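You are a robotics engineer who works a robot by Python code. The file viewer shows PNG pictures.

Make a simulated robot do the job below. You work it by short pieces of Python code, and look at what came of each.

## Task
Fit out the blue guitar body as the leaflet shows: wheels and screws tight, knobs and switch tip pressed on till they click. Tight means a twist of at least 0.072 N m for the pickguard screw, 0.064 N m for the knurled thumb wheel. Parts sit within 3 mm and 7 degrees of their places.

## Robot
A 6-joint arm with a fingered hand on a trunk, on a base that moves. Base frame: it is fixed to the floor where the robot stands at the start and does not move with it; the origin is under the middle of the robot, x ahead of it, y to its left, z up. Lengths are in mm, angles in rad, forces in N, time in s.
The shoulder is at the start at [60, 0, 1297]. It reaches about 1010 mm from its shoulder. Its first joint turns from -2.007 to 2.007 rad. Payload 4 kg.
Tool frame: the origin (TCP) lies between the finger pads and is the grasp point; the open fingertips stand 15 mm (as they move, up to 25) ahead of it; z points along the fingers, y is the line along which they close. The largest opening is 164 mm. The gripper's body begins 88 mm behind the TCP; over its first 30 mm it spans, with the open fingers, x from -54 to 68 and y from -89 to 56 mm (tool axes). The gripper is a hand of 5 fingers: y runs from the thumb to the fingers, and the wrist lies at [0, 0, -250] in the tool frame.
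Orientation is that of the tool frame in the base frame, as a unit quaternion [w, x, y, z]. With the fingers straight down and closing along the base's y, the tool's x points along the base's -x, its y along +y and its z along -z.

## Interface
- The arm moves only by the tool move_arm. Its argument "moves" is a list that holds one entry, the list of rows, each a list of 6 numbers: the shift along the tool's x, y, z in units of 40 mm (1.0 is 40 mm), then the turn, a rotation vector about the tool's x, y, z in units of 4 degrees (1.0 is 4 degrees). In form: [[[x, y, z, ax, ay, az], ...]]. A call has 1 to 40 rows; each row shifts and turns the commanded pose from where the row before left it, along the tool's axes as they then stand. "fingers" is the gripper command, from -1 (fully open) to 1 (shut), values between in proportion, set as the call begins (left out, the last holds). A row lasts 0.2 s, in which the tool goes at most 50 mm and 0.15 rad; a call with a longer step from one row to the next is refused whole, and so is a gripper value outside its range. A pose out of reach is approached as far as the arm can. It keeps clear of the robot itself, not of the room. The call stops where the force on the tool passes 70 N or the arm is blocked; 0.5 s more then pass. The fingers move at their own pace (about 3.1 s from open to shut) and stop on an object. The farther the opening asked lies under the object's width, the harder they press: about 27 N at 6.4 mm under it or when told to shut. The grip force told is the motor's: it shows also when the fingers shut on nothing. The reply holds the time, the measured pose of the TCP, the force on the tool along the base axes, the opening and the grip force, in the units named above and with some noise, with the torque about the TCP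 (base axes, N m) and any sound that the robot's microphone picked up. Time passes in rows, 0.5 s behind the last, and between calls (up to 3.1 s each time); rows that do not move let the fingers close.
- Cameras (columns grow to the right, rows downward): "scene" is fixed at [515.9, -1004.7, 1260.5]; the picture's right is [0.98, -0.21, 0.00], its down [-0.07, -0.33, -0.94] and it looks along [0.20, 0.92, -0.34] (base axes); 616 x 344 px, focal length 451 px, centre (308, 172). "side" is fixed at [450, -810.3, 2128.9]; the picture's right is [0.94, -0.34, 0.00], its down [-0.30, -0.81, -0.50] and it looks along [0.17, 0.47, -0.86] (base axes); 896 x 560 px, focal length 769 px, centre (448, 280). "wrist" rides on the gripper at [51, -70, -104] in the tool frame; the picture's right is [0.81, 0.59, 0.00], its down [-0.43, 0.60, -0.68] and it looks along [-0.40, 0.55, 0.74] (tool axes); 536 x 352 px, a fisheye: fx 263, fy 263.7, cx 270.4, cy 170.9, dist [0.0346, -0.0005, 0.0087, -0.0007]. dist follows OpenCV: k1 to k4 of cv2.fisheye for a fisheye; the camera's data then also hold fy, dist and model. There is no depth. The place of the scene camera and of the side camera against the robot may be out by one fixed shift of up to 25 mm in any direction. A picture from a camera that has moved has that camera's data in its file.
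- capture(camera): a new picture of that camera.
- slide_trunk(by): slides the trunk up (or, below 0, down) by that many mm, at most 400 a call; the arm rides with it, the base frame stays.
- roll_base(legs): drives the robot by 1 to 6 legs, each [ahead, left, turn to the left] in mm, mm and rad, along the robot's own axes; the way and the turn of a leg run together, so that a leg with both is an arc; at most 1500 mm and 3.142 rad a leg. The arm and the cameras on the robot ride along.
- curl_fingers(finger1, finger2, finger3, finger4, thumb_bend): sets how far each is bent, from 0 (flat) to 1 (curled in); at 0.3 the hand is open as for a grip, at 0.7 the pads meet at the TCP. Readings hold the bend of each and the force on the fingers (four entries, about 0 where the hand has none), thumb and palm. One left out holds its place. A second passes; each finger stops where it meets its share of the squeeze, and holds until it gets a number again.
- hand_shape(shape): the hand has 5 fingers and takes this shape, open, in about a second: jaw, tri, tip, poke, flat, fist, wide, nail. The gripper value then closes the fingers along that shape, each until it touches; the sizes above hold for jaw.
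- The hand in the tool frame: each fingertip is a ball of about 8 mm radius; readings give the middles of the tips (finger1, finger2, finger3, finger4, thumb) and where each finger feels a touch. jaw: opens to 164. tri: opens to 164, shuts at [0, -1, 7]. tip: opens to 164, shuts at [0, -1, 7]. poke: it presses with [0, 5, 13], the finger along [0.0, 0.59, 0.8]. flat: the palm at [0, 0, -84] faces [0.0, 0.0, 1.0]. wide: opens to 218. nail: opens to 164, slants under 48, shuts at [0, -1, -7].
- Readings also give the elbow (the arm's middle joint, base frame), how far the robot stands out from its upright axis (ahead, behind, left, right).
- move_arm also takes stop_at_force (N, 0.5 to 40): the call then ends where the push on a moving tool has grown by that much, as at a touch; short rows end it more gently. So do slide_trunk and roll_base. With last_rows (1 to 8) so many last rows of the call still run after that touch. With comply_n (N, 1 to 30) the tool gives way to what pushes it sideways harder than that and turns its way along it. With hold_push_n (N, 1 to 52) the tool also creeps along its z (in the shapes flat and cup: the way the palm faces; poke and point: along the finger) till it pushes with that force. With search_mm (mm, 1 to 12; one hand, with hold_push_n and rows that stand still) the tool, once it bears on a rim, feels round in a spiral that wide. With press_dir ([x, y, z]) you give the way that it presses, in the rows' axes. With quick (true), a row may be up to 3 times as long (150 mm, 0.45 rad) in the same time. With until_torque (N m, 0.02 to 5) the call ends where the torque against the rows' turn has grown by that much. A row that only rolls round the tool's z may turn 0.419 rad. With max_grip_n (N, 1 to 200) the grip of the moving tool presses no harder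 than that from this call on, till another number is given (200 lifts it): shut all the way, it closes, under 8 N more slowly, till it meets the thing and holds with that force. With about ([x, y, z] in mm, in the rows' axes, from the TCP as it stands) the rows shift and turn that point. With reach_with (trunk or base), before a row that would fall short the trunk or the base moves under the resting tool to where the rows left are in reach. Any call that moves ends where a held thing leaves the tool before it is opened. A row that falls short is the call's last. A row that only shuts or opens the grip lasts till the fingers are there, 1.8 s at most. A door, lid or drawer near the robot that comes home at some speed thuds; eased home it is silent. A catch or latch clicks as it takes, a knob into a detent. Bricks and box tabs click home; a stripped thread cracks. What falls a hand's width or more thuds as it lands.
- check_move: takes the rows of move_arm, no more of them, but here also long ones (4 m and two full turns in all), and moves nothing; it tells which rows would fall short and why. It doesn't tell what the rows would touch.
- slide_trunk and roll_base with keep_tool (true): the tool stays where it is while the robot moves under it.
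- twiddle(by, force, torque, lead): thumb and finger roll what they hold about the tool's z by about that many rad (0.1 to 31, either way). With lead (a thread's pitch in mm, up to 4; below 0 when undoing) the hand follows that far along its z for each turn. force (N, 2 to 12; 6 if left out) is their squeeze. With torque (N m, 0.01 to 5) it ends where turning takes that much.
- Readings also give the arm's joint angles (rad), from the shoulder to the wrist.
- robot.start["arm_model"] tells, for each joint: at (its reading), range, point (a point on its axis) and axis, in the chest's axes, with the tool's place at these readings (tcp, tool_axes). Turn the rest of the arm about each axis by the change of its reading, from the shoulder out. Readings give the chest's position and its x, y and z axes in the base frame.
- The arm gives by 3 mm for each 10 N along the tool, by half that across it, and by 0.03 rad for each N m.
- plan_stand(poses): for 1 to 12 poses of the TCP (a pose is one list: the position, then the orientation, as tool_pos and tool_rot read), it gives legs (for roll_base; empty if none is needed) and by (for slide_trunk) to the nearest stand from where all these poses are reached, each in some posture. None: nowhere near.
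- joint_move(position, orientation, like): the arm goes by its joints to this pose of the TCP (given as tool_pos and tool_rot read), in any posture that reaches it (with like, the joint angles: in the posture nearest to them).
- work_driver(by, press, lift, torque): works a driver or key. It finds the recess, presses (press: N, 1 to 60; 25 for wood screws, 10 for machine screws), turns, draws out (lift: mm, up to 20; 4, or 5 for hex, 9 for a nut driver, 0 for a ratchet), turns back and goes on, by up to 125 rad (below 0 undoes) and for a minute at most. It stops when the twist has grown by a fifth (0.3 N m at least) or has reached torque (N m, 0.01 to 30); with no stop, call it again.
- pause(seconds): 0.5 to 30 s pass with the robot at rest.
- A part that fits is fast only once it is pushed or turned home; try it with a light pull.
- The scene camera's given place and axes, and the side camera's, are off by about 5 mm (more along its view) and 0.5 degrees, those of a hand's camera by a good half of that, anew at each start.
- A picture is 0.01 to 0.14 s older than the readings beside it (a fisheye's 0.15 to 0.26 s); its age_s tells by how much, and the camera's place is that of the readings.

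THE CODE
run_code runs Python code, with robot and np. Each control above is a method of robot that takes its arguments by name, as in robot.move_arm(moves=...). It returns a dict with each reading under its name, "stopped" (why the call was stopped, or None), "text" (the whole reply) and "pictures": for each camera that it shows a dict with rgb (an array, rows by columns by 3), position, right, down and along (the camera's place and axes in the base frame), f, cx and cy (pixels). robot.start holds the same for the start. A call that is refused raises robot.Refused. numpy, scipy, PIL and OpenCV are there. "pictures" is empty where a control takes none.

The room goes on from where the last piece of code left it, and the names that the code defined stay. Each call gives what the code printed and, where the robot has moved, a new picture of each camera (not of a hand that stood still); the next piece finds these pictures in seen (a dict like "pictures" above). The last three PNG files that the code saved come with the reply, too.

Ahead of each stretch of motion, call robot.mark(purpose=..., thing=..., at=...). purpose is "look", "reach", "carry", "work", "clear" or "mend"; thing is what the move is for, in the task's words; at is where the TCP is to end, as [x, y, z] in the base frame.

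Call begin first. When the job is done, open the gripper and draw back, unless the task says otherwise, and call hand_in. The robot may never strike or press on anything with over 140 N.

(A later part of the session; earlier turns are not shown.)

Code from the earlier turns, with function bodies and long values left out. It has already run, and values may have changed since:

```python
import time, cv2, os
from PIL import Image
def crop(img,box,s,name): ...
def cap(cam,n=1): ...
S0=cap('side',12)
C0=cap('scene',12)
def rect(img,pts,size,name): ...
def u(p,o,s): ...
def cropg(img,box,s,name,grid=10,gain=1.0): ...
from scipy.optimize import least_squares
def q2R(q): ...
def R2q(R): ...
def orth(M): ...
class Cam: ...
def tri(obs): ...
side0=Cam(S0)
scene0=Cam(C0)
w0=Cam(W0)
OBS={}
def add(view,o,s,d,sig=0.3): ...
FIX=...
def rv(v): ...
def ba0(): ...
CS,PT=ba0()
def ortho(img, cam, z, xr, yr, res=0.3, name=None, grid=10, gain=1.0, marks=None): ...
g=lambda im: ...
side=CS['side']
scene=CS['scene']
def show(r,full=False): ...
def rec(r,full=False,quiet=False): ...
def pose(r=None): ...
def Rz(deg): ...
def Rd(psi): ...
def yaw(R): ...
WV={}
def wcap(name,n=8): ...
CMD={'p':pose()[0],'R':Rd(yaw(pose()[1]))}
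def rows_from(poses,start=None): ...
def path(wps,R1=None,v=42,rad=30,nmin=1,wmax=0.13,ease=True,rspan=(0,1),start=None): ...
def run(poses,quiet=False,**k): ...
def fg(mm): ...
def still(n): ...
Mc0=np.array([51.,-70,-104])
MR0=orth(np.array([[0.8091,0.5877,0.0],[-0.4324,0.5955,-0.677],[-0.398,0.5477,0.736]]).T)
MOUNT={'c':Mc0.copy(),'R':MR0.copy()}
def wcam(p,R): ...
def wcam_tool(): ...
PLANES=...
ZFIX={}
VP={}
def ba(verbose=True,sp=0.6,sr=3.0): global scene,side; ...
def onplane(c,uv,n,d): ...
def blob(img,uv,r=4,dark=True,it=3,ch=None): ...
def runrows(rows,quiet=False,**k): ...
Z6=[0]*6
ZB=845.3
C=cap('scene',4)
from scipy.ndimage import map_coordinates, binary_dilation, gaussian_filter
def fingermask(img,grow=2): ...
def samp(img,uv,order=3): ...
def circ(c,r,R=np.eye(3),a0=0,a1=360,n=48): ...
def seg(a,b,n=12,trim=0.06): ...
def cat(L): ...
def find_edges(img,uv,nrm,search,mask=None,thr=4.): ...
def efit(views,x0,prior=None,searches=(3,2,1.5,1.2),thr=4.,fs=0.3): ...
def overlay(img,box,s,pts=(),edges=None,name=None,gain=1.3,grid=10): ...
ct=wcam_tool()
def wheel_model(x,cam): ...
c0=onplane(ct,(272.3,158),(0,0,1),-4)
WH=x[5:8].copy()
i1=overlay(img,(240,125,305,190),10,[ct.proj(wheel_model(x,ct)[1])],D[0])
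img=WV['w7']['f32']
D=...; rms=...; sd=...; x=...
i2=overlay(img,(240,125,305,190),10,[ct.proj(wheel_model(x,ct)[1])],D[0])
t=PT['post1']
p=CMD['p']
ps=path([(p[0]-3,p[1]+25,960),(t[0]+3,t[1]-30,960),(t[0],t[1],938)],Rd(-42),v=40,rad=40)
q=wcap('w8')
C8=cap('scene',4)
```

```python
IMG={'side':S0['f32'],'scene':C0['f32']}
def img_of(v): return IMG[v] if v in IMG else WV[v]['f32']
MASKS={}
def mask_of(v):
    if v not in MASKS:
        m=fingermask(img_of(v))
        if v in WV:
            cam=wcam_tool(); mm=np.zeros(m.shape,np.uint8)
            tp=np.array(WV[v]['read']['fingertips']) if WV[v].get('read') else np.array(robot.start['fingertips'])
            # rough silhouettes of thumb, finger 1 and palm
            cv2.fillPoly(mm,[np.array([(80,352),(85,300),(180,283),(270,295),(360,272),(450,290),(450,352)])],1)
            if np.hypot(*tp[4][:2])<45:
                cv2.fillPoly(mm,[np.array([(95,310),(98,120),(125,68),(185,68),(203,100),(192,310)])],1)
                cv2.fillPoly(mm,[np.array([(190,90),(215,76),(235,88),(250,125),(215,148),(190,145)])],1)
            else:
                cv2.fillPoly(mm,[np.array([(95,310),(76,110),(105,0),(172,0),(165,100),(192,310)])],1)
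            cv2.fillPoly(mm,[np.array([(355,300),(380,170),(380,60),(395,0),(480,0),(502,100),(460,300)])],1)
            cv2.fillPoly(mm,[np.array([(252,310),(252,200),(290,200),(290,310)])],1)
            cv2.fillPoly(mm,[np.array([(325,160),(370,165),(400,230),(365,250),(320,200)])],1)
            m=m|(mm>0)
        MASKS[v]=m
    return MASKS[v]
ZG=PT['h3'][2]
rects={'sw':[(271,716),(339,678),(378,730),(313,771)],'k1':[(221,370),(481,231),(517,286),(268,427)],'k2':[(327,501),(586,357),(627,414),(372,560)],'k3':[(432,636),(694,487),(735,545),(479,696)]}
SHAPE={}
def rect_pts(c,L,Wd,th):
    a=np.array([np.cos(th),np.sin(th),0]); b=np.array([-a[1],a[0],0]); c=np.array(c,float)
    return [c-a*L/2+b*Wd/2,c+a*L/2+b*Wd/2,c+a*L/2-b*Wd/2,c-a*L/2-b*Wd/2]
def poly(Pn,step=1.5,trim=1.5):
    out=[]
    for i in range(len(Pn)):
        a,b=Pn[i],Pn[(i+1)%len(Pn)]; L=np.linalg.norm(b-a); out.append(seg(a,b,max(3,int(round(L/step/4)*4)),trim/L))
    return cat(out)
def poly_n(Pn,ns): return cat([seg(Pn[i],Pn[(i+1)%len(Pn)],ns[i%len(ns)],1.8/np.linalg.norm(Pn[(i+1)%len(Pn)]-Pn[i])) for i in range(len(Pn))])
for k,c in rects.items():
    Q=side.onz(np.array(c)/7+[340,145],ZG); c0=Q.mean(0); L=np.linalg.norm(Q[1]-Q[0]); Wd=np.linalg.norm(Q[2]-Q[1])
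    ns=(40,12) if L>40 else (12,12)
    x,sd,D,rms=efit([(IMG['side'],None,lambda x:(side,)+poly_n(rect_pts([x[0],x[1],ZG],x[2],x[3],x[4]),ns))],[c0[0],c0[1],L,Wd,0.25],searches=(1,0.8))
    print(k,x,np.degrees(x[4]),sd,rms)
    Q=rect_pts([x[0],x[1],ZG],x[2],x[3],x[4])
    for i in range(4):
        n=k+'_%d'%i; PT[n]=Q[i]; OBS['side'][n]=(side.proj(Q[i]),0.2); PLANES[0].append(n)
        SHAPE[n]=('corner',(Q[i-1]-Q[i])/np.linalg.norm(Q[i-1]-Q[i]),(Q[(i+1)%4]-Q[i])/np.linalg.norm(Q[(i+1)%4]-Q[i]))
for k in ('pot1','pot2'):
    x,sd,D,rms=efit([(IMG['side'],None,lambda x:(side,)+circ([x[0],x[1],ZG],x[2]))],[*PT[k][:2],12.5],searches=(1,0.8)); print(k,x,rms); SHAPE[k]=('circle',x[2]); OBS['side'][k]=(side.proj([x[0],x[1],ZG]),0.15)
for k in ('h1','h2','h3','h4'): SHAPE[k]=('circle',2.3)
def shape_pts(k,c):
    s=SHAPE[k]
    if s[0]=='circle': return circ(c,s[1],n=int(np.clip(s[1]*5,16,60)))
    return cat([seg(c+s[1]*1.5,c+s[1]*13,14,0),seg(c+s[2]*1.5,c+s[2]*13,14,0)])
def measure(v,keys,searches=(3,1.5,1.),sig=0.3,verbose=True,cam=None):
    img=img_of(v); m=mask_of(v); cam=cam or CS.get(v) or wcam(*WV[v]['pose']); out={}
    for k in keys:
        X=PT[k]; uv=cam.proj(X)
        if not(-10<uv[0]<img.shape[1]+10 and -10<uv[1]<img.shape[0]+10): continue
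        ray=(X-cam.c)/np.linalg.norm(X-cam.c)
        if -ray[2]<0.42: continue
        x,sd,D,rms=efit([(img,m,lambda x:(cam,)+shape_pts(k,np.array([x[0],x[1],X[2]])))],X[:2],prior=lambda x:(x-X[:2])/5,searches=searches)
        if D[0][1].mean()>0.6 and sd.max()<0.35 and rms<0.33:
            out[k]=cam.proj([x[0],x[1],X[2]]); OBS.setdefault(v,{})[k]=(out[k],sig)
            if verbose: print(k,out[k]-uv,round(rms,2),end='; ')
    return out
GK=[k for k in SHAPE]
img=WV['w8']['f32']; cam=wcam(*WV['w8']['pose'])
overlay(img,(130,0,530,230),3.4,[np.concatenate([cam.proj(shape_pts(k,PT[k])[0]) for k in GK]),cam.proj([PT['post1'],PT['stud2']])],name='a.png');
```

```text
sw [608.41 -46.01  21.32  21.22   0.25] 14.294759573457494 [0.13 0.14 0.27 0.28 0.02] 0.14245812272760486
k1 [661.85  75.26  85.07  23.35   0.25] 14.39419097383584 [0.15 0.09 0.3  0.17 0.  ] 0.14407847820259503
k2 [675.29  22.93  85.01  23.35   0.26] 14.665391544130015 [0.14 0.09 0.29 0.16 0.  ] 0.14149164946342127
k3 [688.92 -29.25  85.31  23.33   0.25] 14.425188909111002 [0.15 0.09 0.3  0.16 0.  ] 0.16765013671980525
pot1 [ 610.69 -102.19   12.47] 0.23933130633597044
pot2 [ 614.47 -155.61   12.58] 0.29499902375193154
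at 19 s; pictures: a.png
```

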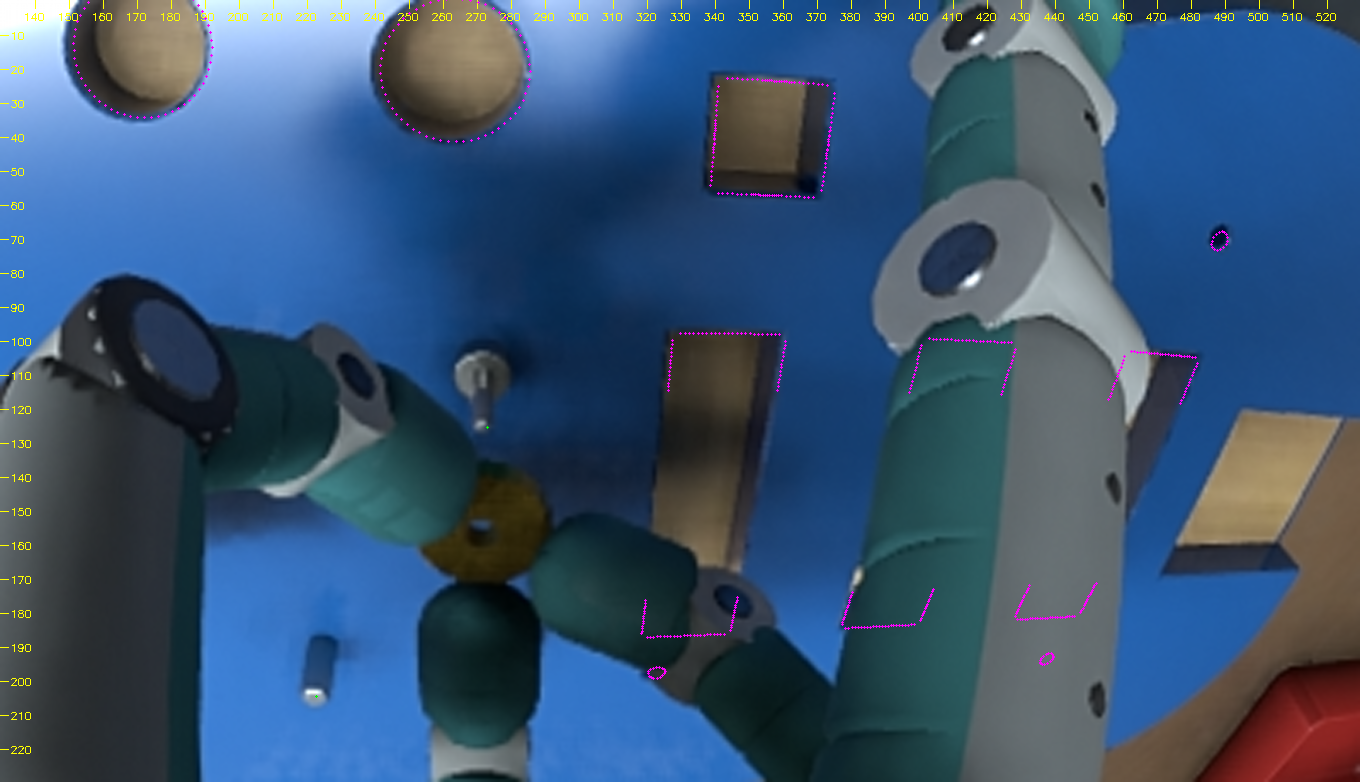

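```python
measure('w8',GK); print()
measure('w0',GK,searches=(1.2,0.8),sig=0.4); print()
add('w8',(150,0),4,dict(post1=(486,498),stud2=(290,820)),0.35)
for k in ('b1','b4'): OBS['w3'].pop(k)
add('w3',(0,0),2.6,dict(s1=(1291,180),b4=(154,102),b1=(1315,64)),0.6)
add('w5',(190,70),6,dict(whA=(493,528),br1=(98,592)),0.3)
OBS['w5']['s4']=(blob(WV['w5']['f32'],(290,57),14,False),0.8)
OBS['w5'].pop('s4')
import inspect
EXTRA=[]
def extra(mc,mR):
    c=w0.copy(c=mc,R=mR); a=np.radians(36)
    P_=np.array([[-r*np.sin(a),r*np.cos(a),z] for r,z in ((24,-7),(50,-30),(62,-50),(90,7))])
    return (c.proj(P_)[:,0]-np.array([270.8,271.0,271.0,271.1]))/0.5
def ba(verbose=True,sp=0.7,sr=3.0,views=None):
    global side,scene
    wv=[v for v in OBS if v in WV and (views is None or v in views)]; av=['side','scene']+wv
    names=[k for k in sorted({k for v in av for k in OBS[v]}) if sum(k in OBS[v] for v in av)>1]
    ix={k:i for i,k in enumerate(names)}
    init={'side':side,'scene':scene}; init.update({v:wcam(*WV[v]['pose']) for v in wv})
    X0=np.array([PT[k] if k in PT else tri([(init[v],OBS[v][k][0]) for v in av if k in OBS[v]]) for k in names])
    n0=21+6*len(wv)
    pre={v:([ix[k] for k in OBS[v] if k in ix],np.array([OBS[v][k][0] for k in OBS[v] if k in ix]),np.array([OBS[v][k][1] for k in OBS[v] if k in ix])[:,None]) for v in av}
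    def cams(x):
        out={}; sh=x[18:21]
        for i,(v,b) in enumerate((('side',side0),('scene',scene0))):
            out[v]=b.copy(c=b.c+x[6*i:6*i+3]+sh,R=rv(x[6*i+3:6*i+6]/1000)@b.R)
        mc=Mc0+x[12:15]; mR=rv(x[15:18]/1000)@MR0; vp={}
        for i,v in enumerate(wv):
            p,R=WV[v]['pose']; d=x[21+6*i:27+6*i]; p=p+d[:3]; R=rv(d[3:]/1000)@R; vp[v]=(p,R)
            out[v]=w0.copy(c=p+R@mc,R=R@mR)
        return out,mc,mR,vp
    def f(x):
        cs,mc,mR,vp=cams(x); X=x[n0:].reshape(-1,3); r=[]
        for v,(idx,uv,sg) in pre.items():
            if len(idx): 
                e=((cs[v].proj(X[idx])-uv)/sg).ravel(); r.append(np.sign(e)*np.sqrt(8*(np.sqrt(1+e*e/4)-1)))
        for v in FIX:
            for P_,uv in FIX[v]: r.append((cs[v].proj(P_)-uv)/1.5)
        r+=[x[0:3]/5,x[3:6]/7,x[6:9]/5,x[9:12]/7,x[12:15]/2.5,x[15:18]/4,x[18:21]/15,extra(mc,mR)]
        r.append((x[21:n0].reshape(-1,6)/np.array([sp,sp,sp*.6,sr,sr,sr])).ravel())
        for grp in PLANES:
            g=[ix[k] for k in grp if k in ix]
            if len(g)>1: z=X[g,2]; r.append((z-z.mean())/0.1)
        for k,(z,s) in ZFIX.items(): r.append(np.array([(X[ix[k],2]-z)/s]))
        return np.concatenate(r)
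    s=least_squares(f,np.r_[np.zeros(n0),X0.ravel()],method='lm')
    cs,mc,mR,vp=cams(s.x); MOUNT['c']=mc; MOUNT['R']=mR; CS.update(cs); VP.update(vp); side=cs['side']; scene=cs['scene']
    old=dict(PT); PT.update(dict(zip(names,s.x[n0:].reshape(-1,3))))
    zg=PT['pot1'][2]
    for k in PLANES[0]:
        if k not in ix: PT[k]=side.onz(OBS['side'][k][0],zg)
    cov=np.linalg.inv(s.jac.T@s.jac); sd=np.sqrt(np.diag(cov))
    if verbose:
        print('rms',np.sqrt(np.mean(s.fun**2)),'mount',mc,sd[12:15],s.x[15:18],sd[15:18],extra(mc,mR)); print('fixed',s.x[:12],s.x[18:21])
        for i,v in enumerate(wv):
            idx,uv,sg=pre[v]; e=cs[v].proj(s.x[n0:].reshape(-1,3)[idx])-uv
            print(v,s.x[21+6*i:27+6*i],'rms px %.2f'%np.sqrt(np.mean(e**2)),[names[j] for j,ee in zip(idx,e) if np.abs(ee).max()>1.0])
    return s
ZFIX['whA']=(ZB+4.5,0.4)
t0=time.time(); ba(); print(time.time()-t0)
ZG=PT['pot1'][2]; ct=wcam_tool()
for k in ['whA','whB','post1','post2','stud1','stud2','h3','pot1']: print(k,PT[k])
img=WV['w5']['f32']; c0=onplane(ct,(272.3,158),(0,0,1),-4)
x,sd,D,rms=efit([(img,fingermask(img),lambda x:wheel_model(x,ct))],np.r_[c0,0,0,10.5,2.3,4],prior=lambda x:[(x[2]+x[7])/.05,x[3]/.005,x[4]/.005]); print(x); WH=x[5:8].copy()
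img=WV['w8']['f32']; c0=onplane(ct,(271.3,155.5),(0,0,1),-2)
x,sd,D,rms=efit([(img,fingermask(img,1),lambda x:wheel_model(x,ct))],np.r_[c0,0,0,WH],prior=lambda x:np.r_[(x[5:8]-WH)/.02,(x[2]+2.5)/1.5],searches=(2,1.5,1,1),thr=3)
print(x,sd,rms,np.degrees(x[3:5]))
p,R=VP['w8']; print('post in tool',(PT['post1']-p)@R,'wheel world',p+R@x[:3])
cam=CS['w8']
def post_model(x,cam,z0): 
    c=np.array([x[0],x[1],z0]); a=np.degrees(np.arctan2(*(cam.c-c)[[1,0]]))
    return (cam,)+cat([circ(c+[0,0,x[3]],x[2],a0=a-150,a1=a+150,n=40),circ(c,x[2],a0=a-60,a1=a+60,n=16)])
xp,sd,D2,rms=efit([(img,None,lambda x:post_model(x,cam,ZG))],[*PT['post1'][:2],5,5],searches=(2,1.5,1)); print('collar',xp,sd)
overlay(img,(235,90,315,180),11,[ct.proj(wheel_model(x,ct)[1]),cam.proj(post_model(xp,cam,ZG)[1])],D[0],name='a.png',gain=2);
```

```text
sw_0 [ 0.23 -0.97] 0.3; sw_1 [0.   0.63] 0.28; sw_2 [-1.45  0.7 ] 0.26; sw_3 [-1.61 -0.94] 0.23; k3_0 [-1.25 -0.92] 0.16; k3_3 [-1.05 -1.39] 0.23; 
sw_0 [0.02 0.22] 0.15; sw_1 [0.23 0.39] 0.14; sw_2 [0.   0.49] 0.15; sw_3 [0.25 0.37] 0.14; k1_0 [0.15 0.17] 0.21; k2_0 [ 0.28 -0.01] 0.19; k2_3 [0.33 0.06] 0.1; k3_0 [0.11 0.17] 0.18; k3_1 [0.22 0.11] 0.12; k3_2 [0.19 0.39] 0.12; k3_3 [0.13 0.03] 0.14; pot1 [0.11 0.18] 0.23; pot2 [0.2  0.31] 0.22; h4 [-0.01  0.08] 0.2; 
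rms 0.49555193260971003 mount [  51.44  -70.51 -107.73] [0.49 0.65 0.6 ] [-1.9 -1.7  1.5] [1.86 1.77 1.95] [ 0.27 -0.04 -0.   -0.11]
fixed [ 0.71 -0.62  0.53 -4.7  -0.11 -1.09 -0.99  0.36 -2.04  2.35 -3.05 -1.67] [ -2.58  -2.37 -13.59]
w0 [ 0.29 -0.04  0.08 -1.77  1.02 -0.74] rms px 0.21 []
w1 [0.23 0.07 0.05 1.47 0.43 0.46] rms px 0.22 []
w2 [ 0.18  0.73 -0.09  0.57  0.99 -1.11] rms px 0.21 []
w3 [-1.45 -1.24 -0.21 -0.69 -3.15 -0.21] rms px 0.25 []
w8 [-0.15  0.16 -0.01  0.25  0.56 -0.22] rms px 0.15 []
w5 [ 0.74  0.62  0.28 -0.97 -0.06  1.05] rms px 0.13 []
5.469101190567017
whA [ 706.86 -436.61  849.81]
whB [ 821.37 -405.35  849.78]
post1 [663.95 -85.08 912.54]
post2 [735.74 -65.61 912.53]
stud1 [ 671.21 -128.15  907.06]
stud2 [ 750.75 -107.87  907.07]
h3 [744.52 -20.72 888.96]
pot1 [ 609.98 -101.51  888.95]
[ 1.15 -0.59 -4.5  -0.    0.   10.7   2.56  4.5 ]
[-0.73  2.12  0.46 -0.02  0.01 10.7   2.56  4.5 ] [0.33 0.5  0.72 0.01 0.01 0.02 0.02 0.02] 0.29679812681467016 [-0.94  0.41]
post in tool [ 1.85 -1.9  24.55] wheel world [668.51 -83.85 936.64]
collar [664.68 -84.61   5.36   5.39] [0.09 0.05 0.04 0.19]
at 19 s; pictures: a.png
```

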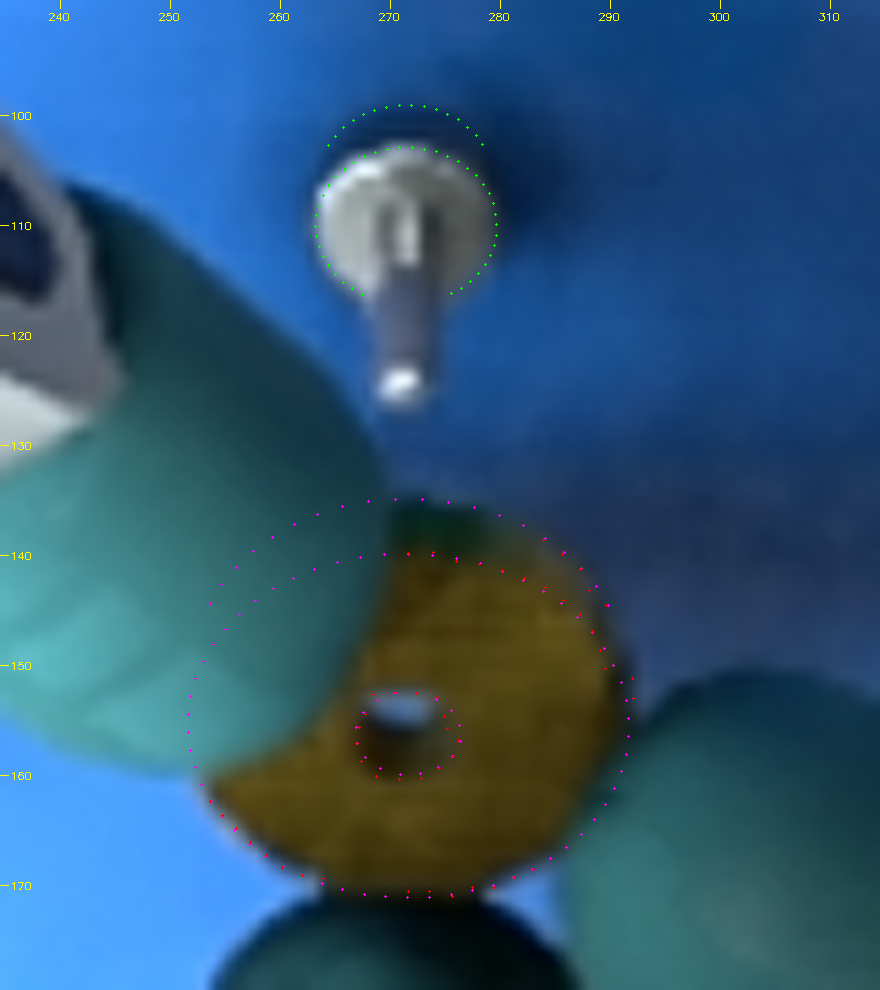

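```python
PT['post1'][:2]=[664.3,-84.85]
def rel(dw,R1=None,n=1,**k):
    """world shift from the commanded pose, eased"""
    ps=path([CMD['p']+np.array(dw,float)],R1,nmin=n,v=k.pop('v',30))
    return run(ps+[ps[-1]]*k.pop('hold',0),**k)
def guitar_edges(keys=('sw','k1','k2','k3','pot1','pot2','h1','h2','h3','h4')):
    L=[]
    for k in keys:
        if k in rects: L.append(poly_n([PT[k+'_%d'%i] for i in range(4)],(14,14) if k=='sw' else (40,12)))
        else: L.append(circ(PT[k],SHAPE[k][1],n=40 if k[0]=='p' else 12))
    return cat(L)
def locate(v,edges,searches=(4,2,1.2,1),name=None,sp=2.,sr=4.,init=None):
    p,R=init or WV[v]['pose']; P_,T=edges
    c0=wcam(p,R); d=P_-c0.c; keep=(-d[:,2]/np.linalg.norm(d,axis=1)>0.45); P_,T=P_[keep],T[keep]
    fn=lambda x:(wcam(p+x[:3],rv(x[3:]/1000)@R),P_,T)
    x,sd,D,rms=efit([(img_of(v),mask_of(v),fn)],np.zeros(6),prior=lambda x:x/np.array([sp,sp,sp*.5,sr,sr,sr])*2,searches=searches,thr=5)
    VP[v]=(p+x[:3],rv(x[3:]/1000)@R); CS[v]=wcam(*VP[v]); print('locate',v,x,sd,'rms %.2f n %d'%(rms,D[0][1].sum()))
    if name: overlay(img_of(v),(110,0,536,290),3,[CS[v].proj(P_)],D[0],name=name,grid=20)
    return VP[v]
p,R=locate('w8',guitar_edges())
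HOLD=np.array([0.4,0.6,2.5])
d=PT['post1']+[0,0,3]-(p+R@HOLD); print(d)
r=rel(d,n=4,hold=1)
q=wcap('w9')
p,R=locate('w9',guitar_edges(),name='a.png')
print('wheel bottom - post top',p+R@HOLD-PT['post1'])
img=q['f32']; c0=onplane(ct,(271.3,155.5),(0,0,1),-2)
x,sd,D,rms=efit([(img,fingermask(img,1),lambda x:wheel_model(x,ct))],np.r_[c0,0,0,WH],prior=lambda x:np.r_[(x[5:8]-WH)/.02,(x[1]-.5)/.3],searches=(2,1.5,1,1),thr=3); print(x,np.degrees(x[3:5]))
overlay(img,(235,100,315,190),11,[ct.proj(wheel_model(x,ct)[1]),CS['w9'].proj(post_model(xp,cam,ZG)[1])],D[0],name='b.png',gain=2);
```

```text
locate w8 [-0.4   0.69 -0.76  1.09 -0.81 -4.85] [0.09 0.09 0.12 1.41 1.79 0.61] rms 0.34 n 179
[ -2.11  -1.15 -18.31]
{'t': 20.8, 'tool_pos': [663.1, -87.3, 919.5], 'tool_rot': [0.001, 0.358, 0.934, 0.0], 'wrist_force': [0.4, -1.1, 0.5], 'wrist_torque': [0.0, 0.0, 0.01], 'finger_gap': 16.7, 'finger_force': 4.8, 'stopped': None}
   >> ['touch: [-, [8.2, 7.7, -1.8], [-6.7, 8.7, -1.6], -, [-1.4, -9.4, -1.6]]', "joints allow a turn about the tool's z of: [3.316, -2.618]"]
   err [ 0.21 -0.76 -0.19] [-0.04 -0.11  0.06] tips [[101.6, -33.1, -0.5], [8.9, 14.3, -8.3], [-10.0, 13.2, -7.6], [-100.2, -32.3, 0.5], [0.2, -14.4, -8.2]] ff [0.1, 2.5, 3.0, 0.1, 3.6, 0.1]
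locate w9 [ 0.02  2.07 -0.03  3.17  0.29  1.83] [0.04 0.05 0.08 1.06 1.08 0.48] rms 0.35 n 190
wheel bottom - post top [-1.08  0.34  4.43]
[ 0.56  0.56 -0.93 -0.07 -0.14 10.7   2.56  4.5 ] [-4.25 -7.9 ]
at 21 s; pictures: scene, wrist, side, a.png, b.png
```

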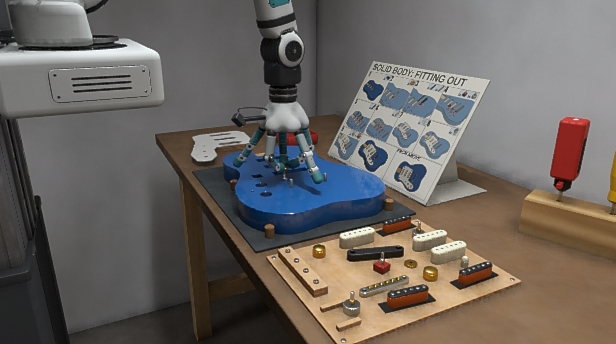

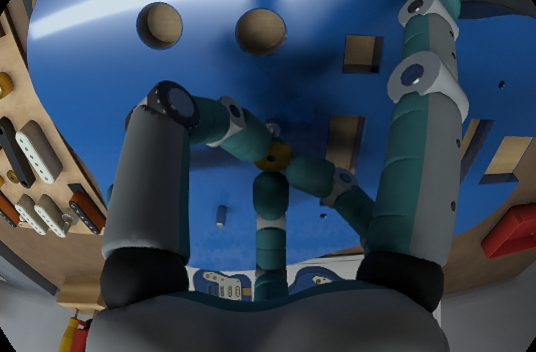

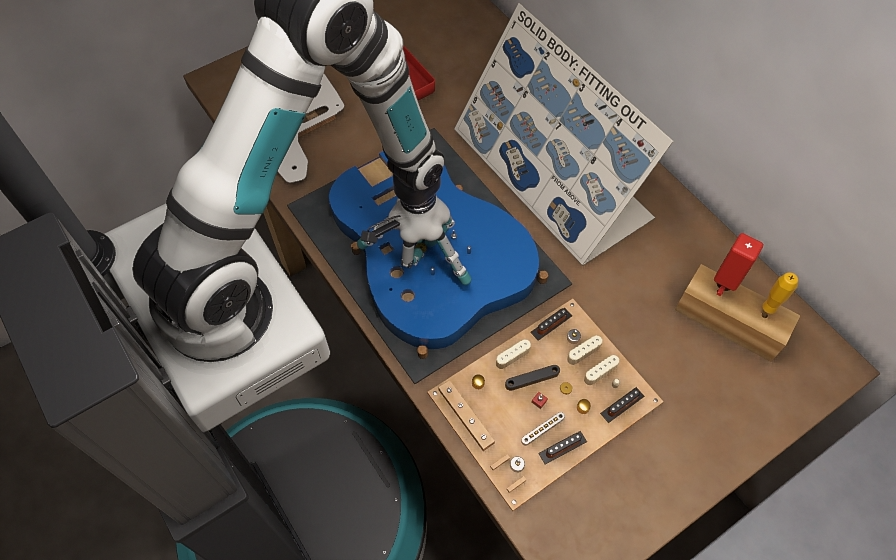

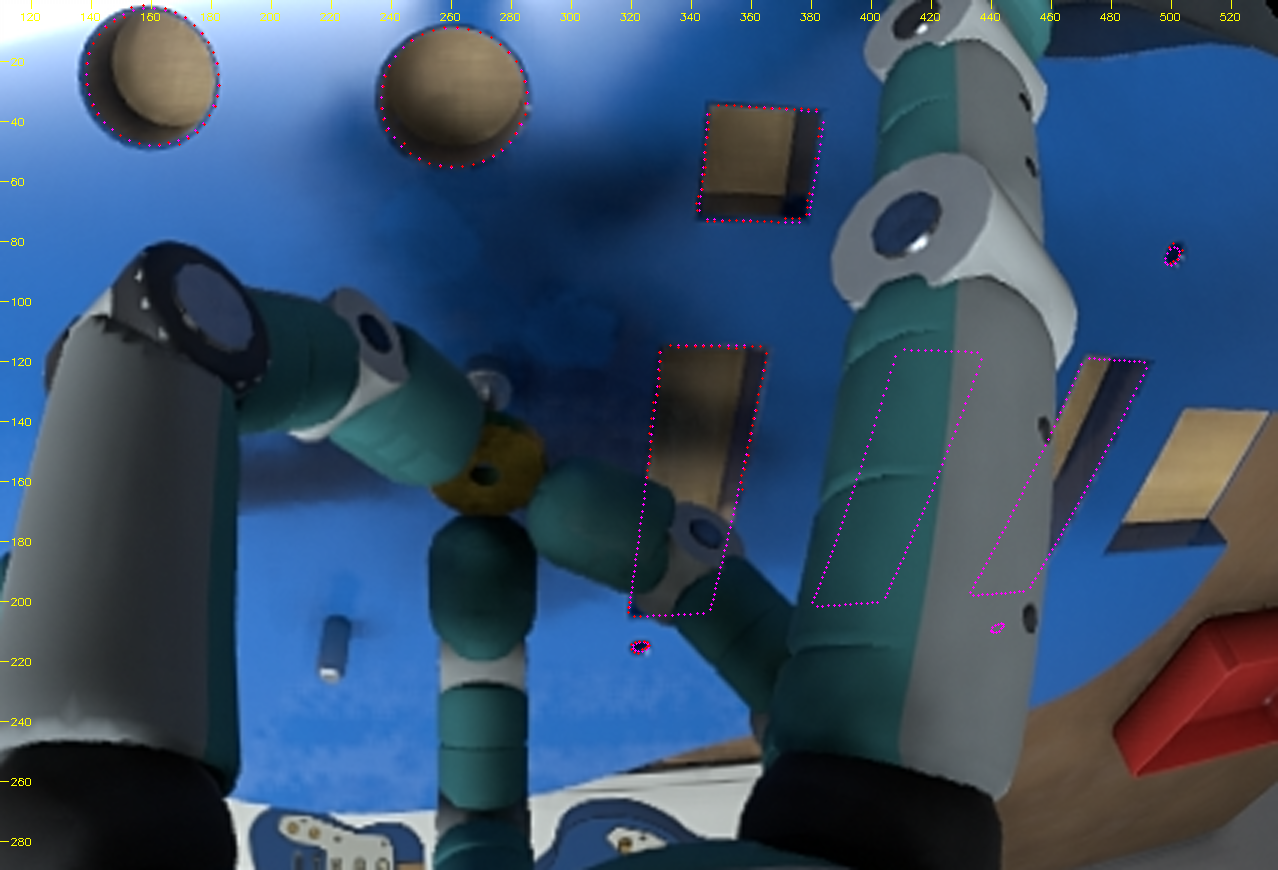

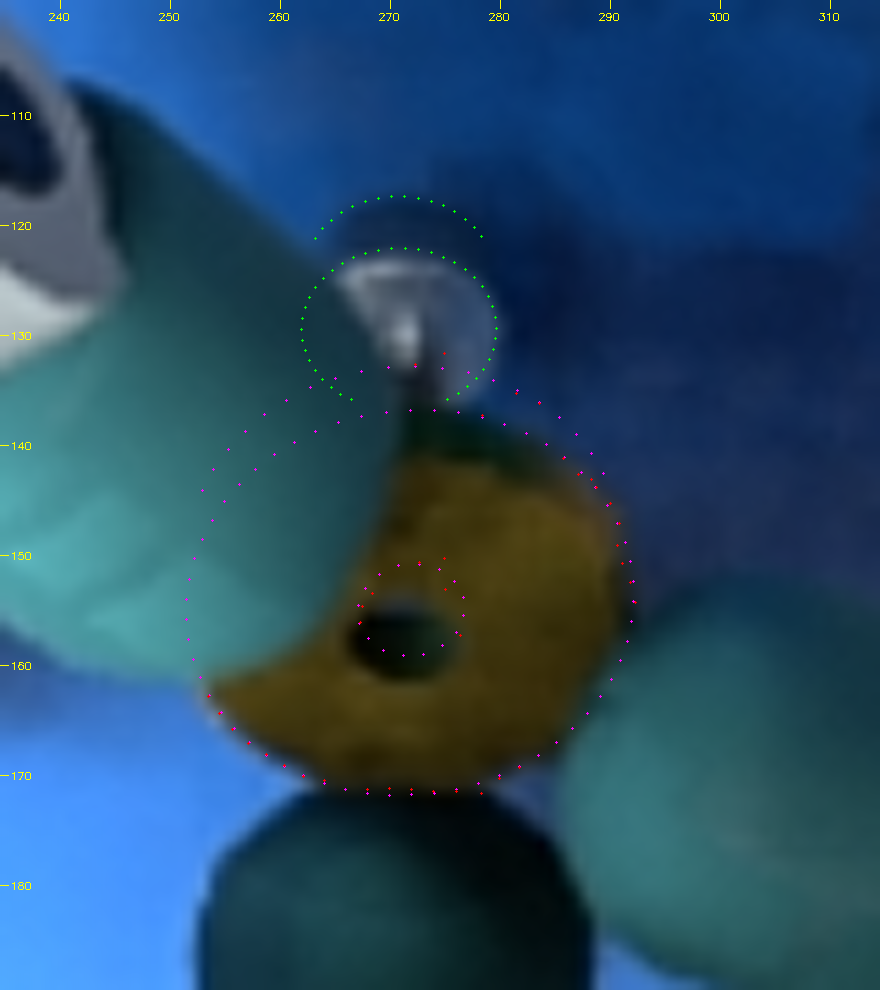

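```python
cam=CS['w9']; p,R=VP['w9']
def collar_model(x,cam):
    c=np.array([x[0],x[1],ZG+5.4]); a=np.degrees(np.arctan2(*(cam.c-c)[[1,0]]))
    return (cam,)+circ(c,5.3,a0=a-150,a1=a+150,n=50)
xc,sd,D2,rms=efit([(img,fingermask(img,1),lambda x:collar_model(x,cam))],PT['post1'][:2]+[.5,0],searches=(2,1.5,1)); print('collar',xc,sd,rms)
c0=onplane(ct,(271.3,157.8),(0,1,0),.5)
x,sd,D,rms=efit([(img,fingermask(img,1),lambda x:wheel_model(x,ct))],np.r_[c0,0,0,WH],prior=lambda x:np.r_[(x[5:8]-WH)/.02,(x[1]-.5)/.3],searches=(1.5,1,1),thr=3); print(c0,x,np.degrees(x[3:5]))
print('post - wheel',np.r_[xc,912.5]-(p+R@(x[:3]+[0,0,4.5])))
overlay(img,(235,100,315,190),11,[ct.proj(wheel_model(x,ct)[1]),cam.proj(collar_model(xc,cam)[1])],D2[0],name='b.png',gain=2);
```

```text
collar [665.11 -84.14] [0.06 0.06] 0.20358675319079747
[-0.09  0.5  -2.43] [ 0.05  0.69 -2.32  0.02  0.05 10.7   2.56  4.5 ] [1.36 2.94]
post - wheel [ 1.57  0.54 -4.79]
at 21 s; pictures: b.png
```

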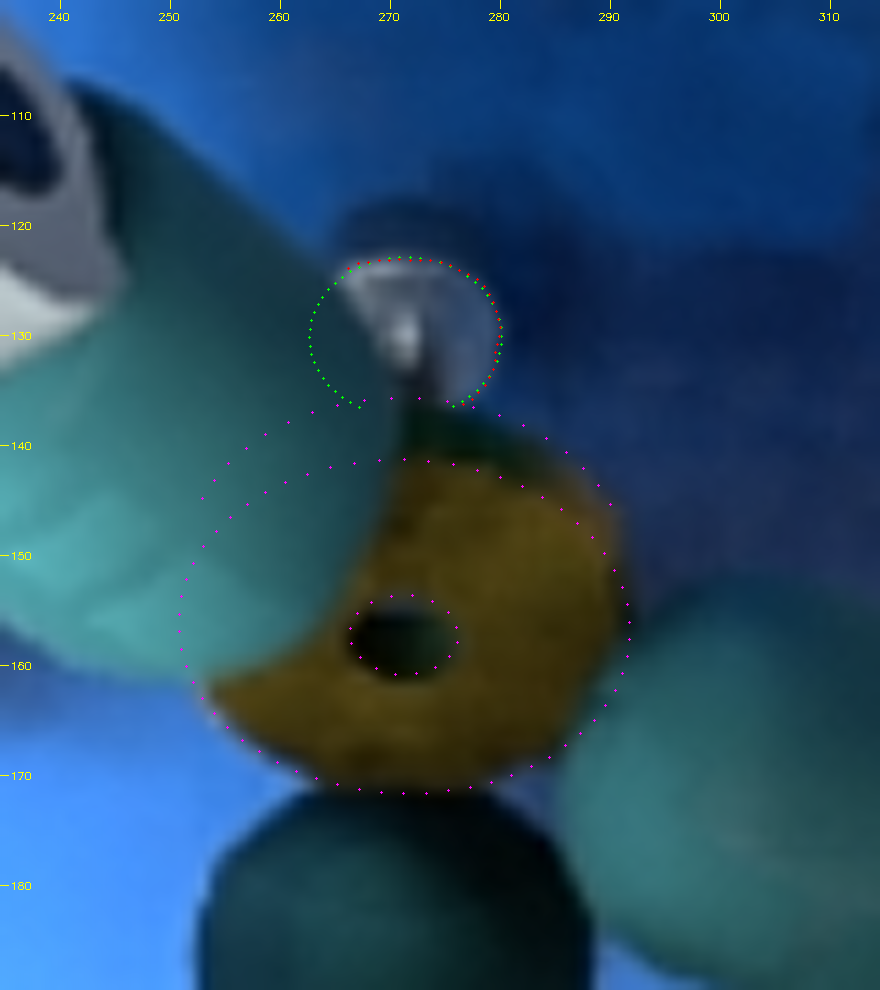

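```python
p=CMD['p']+[1.2,0.3,0]
ps=[(p+[0,0,-dz],CMD['R']) for dz in [1,2.2,3.4,4.4,5.4,6.4,7.4,8.4,9.4,10.6,11.8,13,14.2,15.4,16.6,17.8,19,20,21,22,23]]
r=run(ps,stop_at_force=2.0)
q=wcap('w10')
p,R=locate('w10',guitar_edges(),name='a.png')
print('wheel bottom - post top',p+R@np.array([0,.6,2.2])-PT['post1'])
cropg(q['f32'],(235,100,315,190),11,'b.png',gain=2);
```

```text
{'t': 22.6, 'tool_pos': [664.9, -85.6, 915.7], 'tool_rot': [0.001, 0.358, 0.934, 0.001], 'wrist_force': [-1.7, -1.1, 1.4], 'wrist_torque': [0.02, -0.01, -0.02], 'finger_gap': 16.0, 'finger_force': 5.3, 'stopped': "stopped in row 6: the force on the tool changed by as much as was asked; the commanded pose now lies on the row's line, as far along as the tool got"}
   >> ['touch: [-, [6.8, 8.2, -1.7], [-5.0, 8.5, -1.0], -, [-0.6, -10.7, 0.0]]', "joints allow a turn about the tool's z of: [3.316, -2.618]", "stopped in row 6: the force on the tool changed by as much as was asked; the commanded pose now lies on the row's line, as far along as the tool got"]
   err [0. 0. 0.] [ 0.07 -0.15  0.06] tips [[101.6, -33.1, -0.5], [8.3, 13.4, -8.6], [-8.0, 13.5, -8.7], [-100.2, -32.3, 0.5], [0.6, -15.6, -6.6]] ff [0.1, 2.5, 1.8, 0.1, 5.1, 0.0]
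locate w10 [ 0.63  0.6  -1.57  9.97 -2.95  0.57] [0.04 0.04 0.07 0.81 1.01 0.45] rms 0.35 n 184
wheel bottom - post top [ 1.65  0.32 -0.6 ]
at 23 s; pictures: scene, wrist, side, a.png, b.png
```

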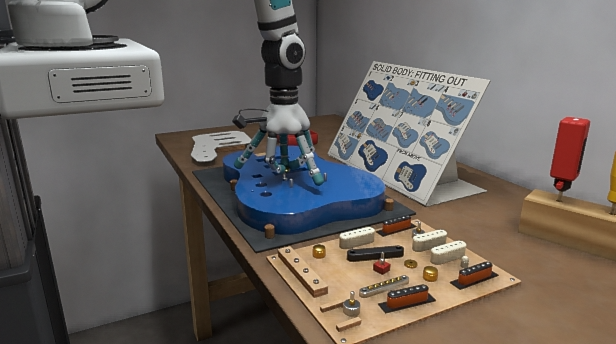

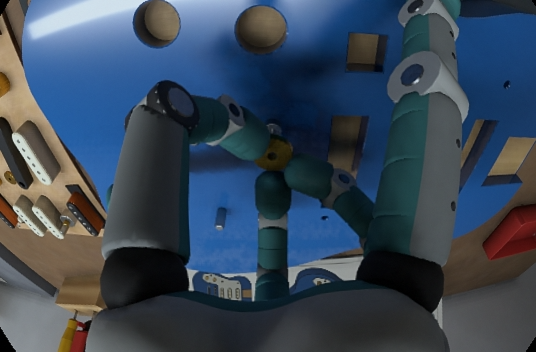

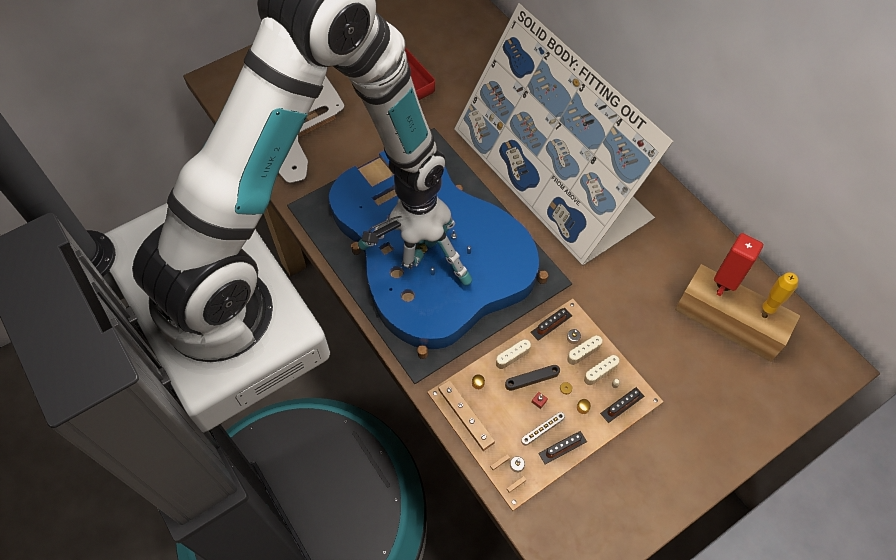

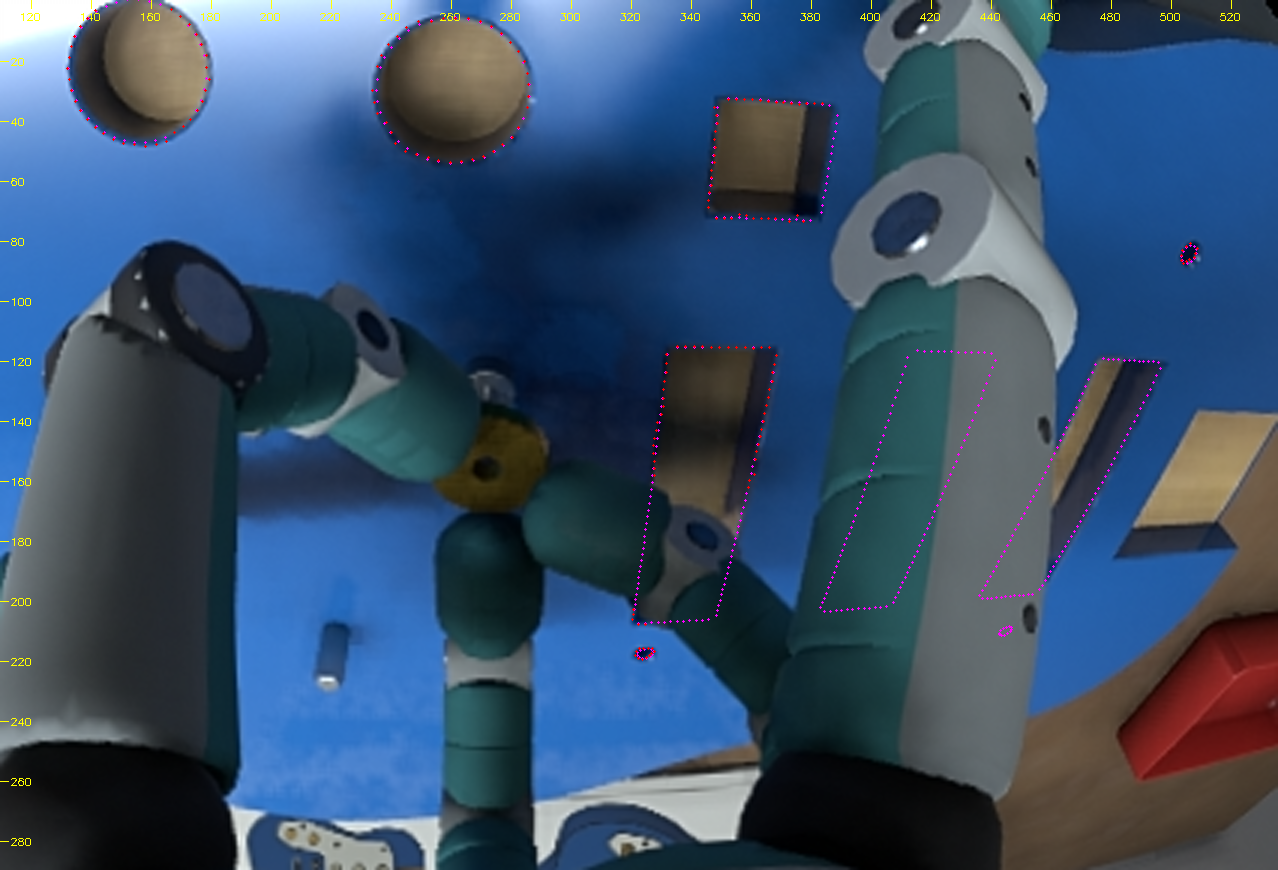

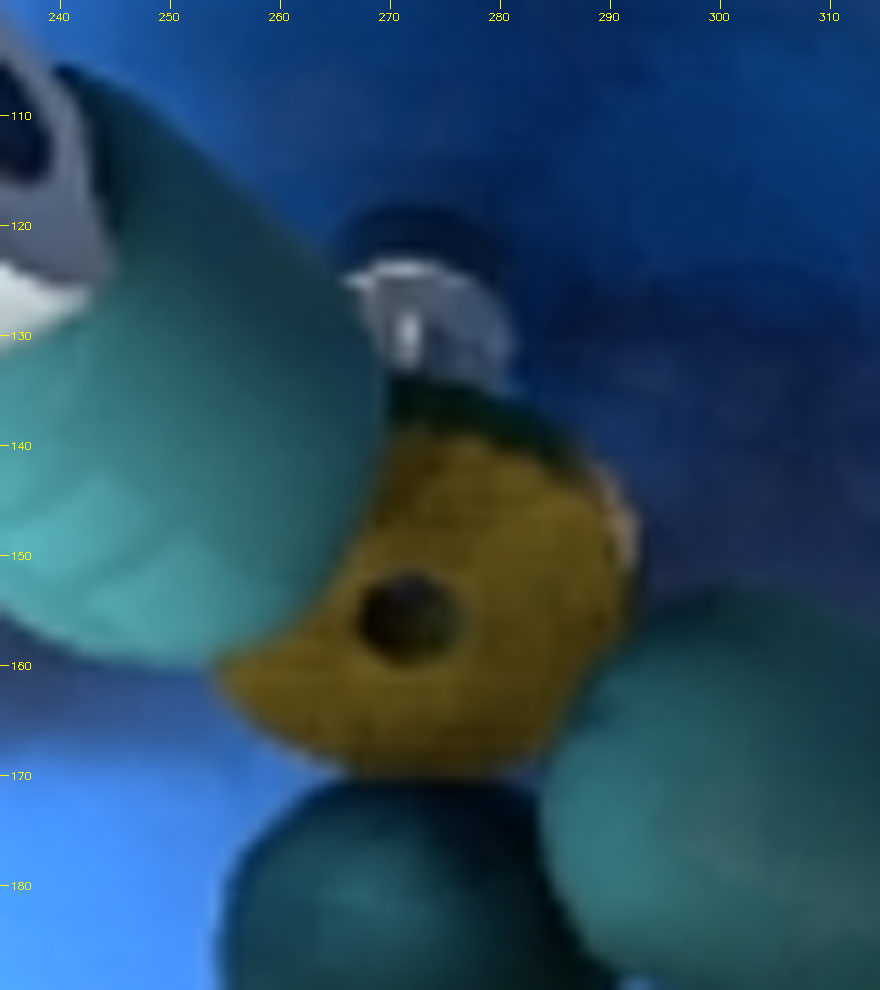

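```python
p=CMD['p'].copy(); d=np.array([-1.1,-0.5,0])
ps=[(p+d*.6,CMD['R']),(p+d+[0,0,-.3],CMD['R'])]+[(p+d+[0,0,-dz],CMD['R']) for dz in np.arange(1,19.1,1.0)]
r=run(ps,stop_at_force=3.0)
q=wcap('w11')
p,R=locate('w11',guitar_edges())
print('wheel bottom - post top',p+R@np.array([0,.6,2.2])-PT['post1'])
cropg(q['f32'],(235,100,315,190),11,'b.png',gain=2);
```

```text
{'t': 25.9, 'tool_pos': [663.6, -87.3, 905.2], 'tool_rot': [0.001, 0.358, 0.934, 0.001], 'wrist_force': [-0.3, -0.3, -0.2], 'wrist_torque': [-0.01, 0.0, 0.0], 'finger_gap': 15.6, 'finger_force': 5.1, 'stopped': "stopped in row 14: the force on the tool changed by as much as was asked; the commanded pose now lies on the row's line, as far along as the tool got"}
   >> ['touch: [-, [3.8, 12.0, 0.7], [-4.3, 9.8, -0.6], -, [-0.5, -10.0, 0.5]]', "joints allow a turn about the tool's z of: [3.316, -2.618]", "stopped in row 14: the force on the tool changed by as much as was asked; the commanded pose now lies on the row's line, as far along as the tool got"]
   err [0. 0. 0.] [ 0.07 -0.15  0.06] tips [[101.6, -33.1, -0.5], [9.4, 13.6, -6.5], [-9.2, 12.8, -8.1], [-100.2, -32.3, 0.5], [-0.5, -14.6, -7.2]] ff [0.0, 2.9, 1.9, 0.0, 4.2, 0.0]
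locate w11 [ 0.85  1.09 -0.83  9.03 -3.87  1.64] [0.03 0.03 0.06 0.58 0.77 0.39] rms 0.34 n 197
wheel bottom - post top [  0.57  -0.89 -10.36]
at 26 s; pictures: scene, wrist, side, b.png
```

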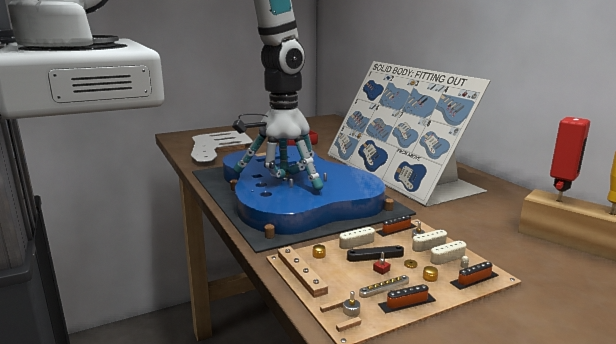

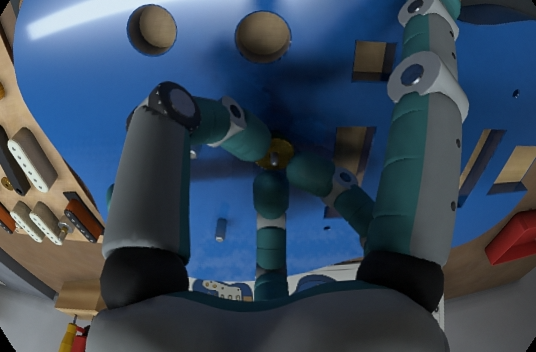

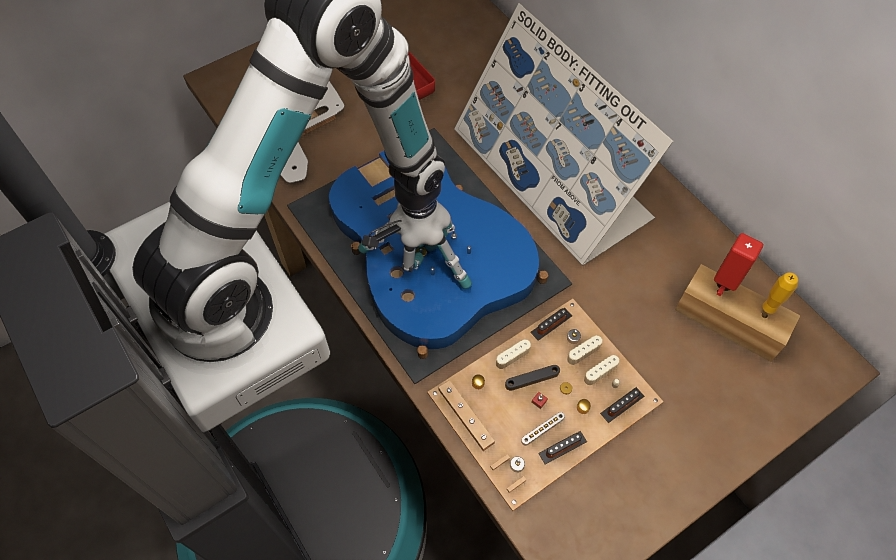

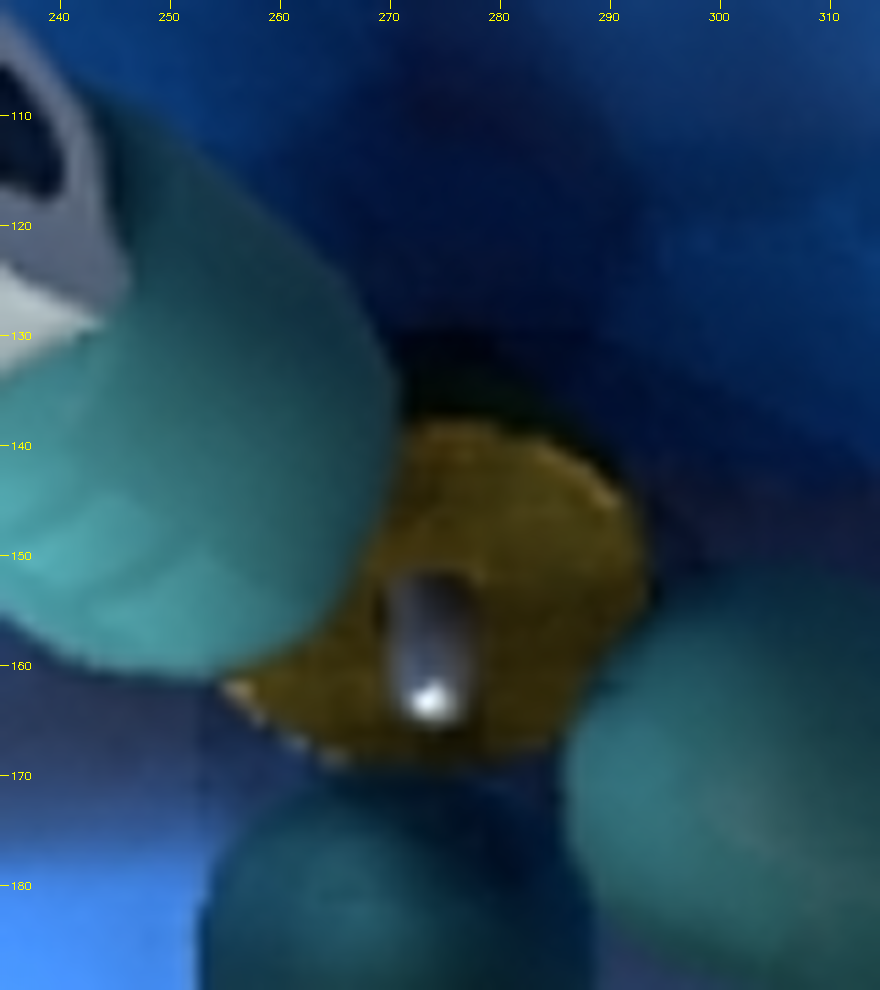

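```python
robot.mark(purpose='work',thing='knurled thumb wheel',at=[664,-86,897])
r=runrows([[0.9/40,0.45/40,0,0,0,0]]+[Z6]*6,hold_push_n=2.5)
q=wcap('w12')
p,R=locate('w12',guitar_edges())
print('tcp - post top',p-PT['post1'])
cropg(q['f32'],(235,100,315,190),11,'b.png',gain=2);
```

```text
{'t': 27.4, 'tool_pos': [663.7, -85.9, 903.4], 'tool_rot': [0.001, 0.358, 0.934, 0.001], 'wrist_force': [2.4, -0.9, 0.9], 'wrist_torque': [-0.02, -0.02, -0.01], 'finger_gap': 15.3, 'finger_force': 4.9, 'stopped': None}
   >> ['mean force: [1.8, -0.79, 0.32]', 'touch: [-, [7.5, 8.2, 0.4], [-3.9, 10.5, -0.2], -, [-2.0, -9.9, 0.3]]', "joints allow a turn about the tool's z of: [3.316, -2.618]"]
   tips [[101.6, -33.1, -0.5], [9.4, 13.6, -7.5], [-10.9, 13.2, -8.9], [-100.2, -32.3, 0.5], [-0.5, -14.6, -7.2]] ff [0.0, 2.7, 2.9, 0.0, 4.3, 0.0] tilt [ 0.07 -0.15  0.06]
locate w12 [ 0.41  0.5  -1.44  8.78 -2.88  1.81] [0.03 0.03 0.06 0.57 0.85 0.4 ] rms 0.35 n 201
tcp - post top [ -0.19  -0.55 -10.57]
at 27 s; pictures: scene, wrist, side, b.png
```

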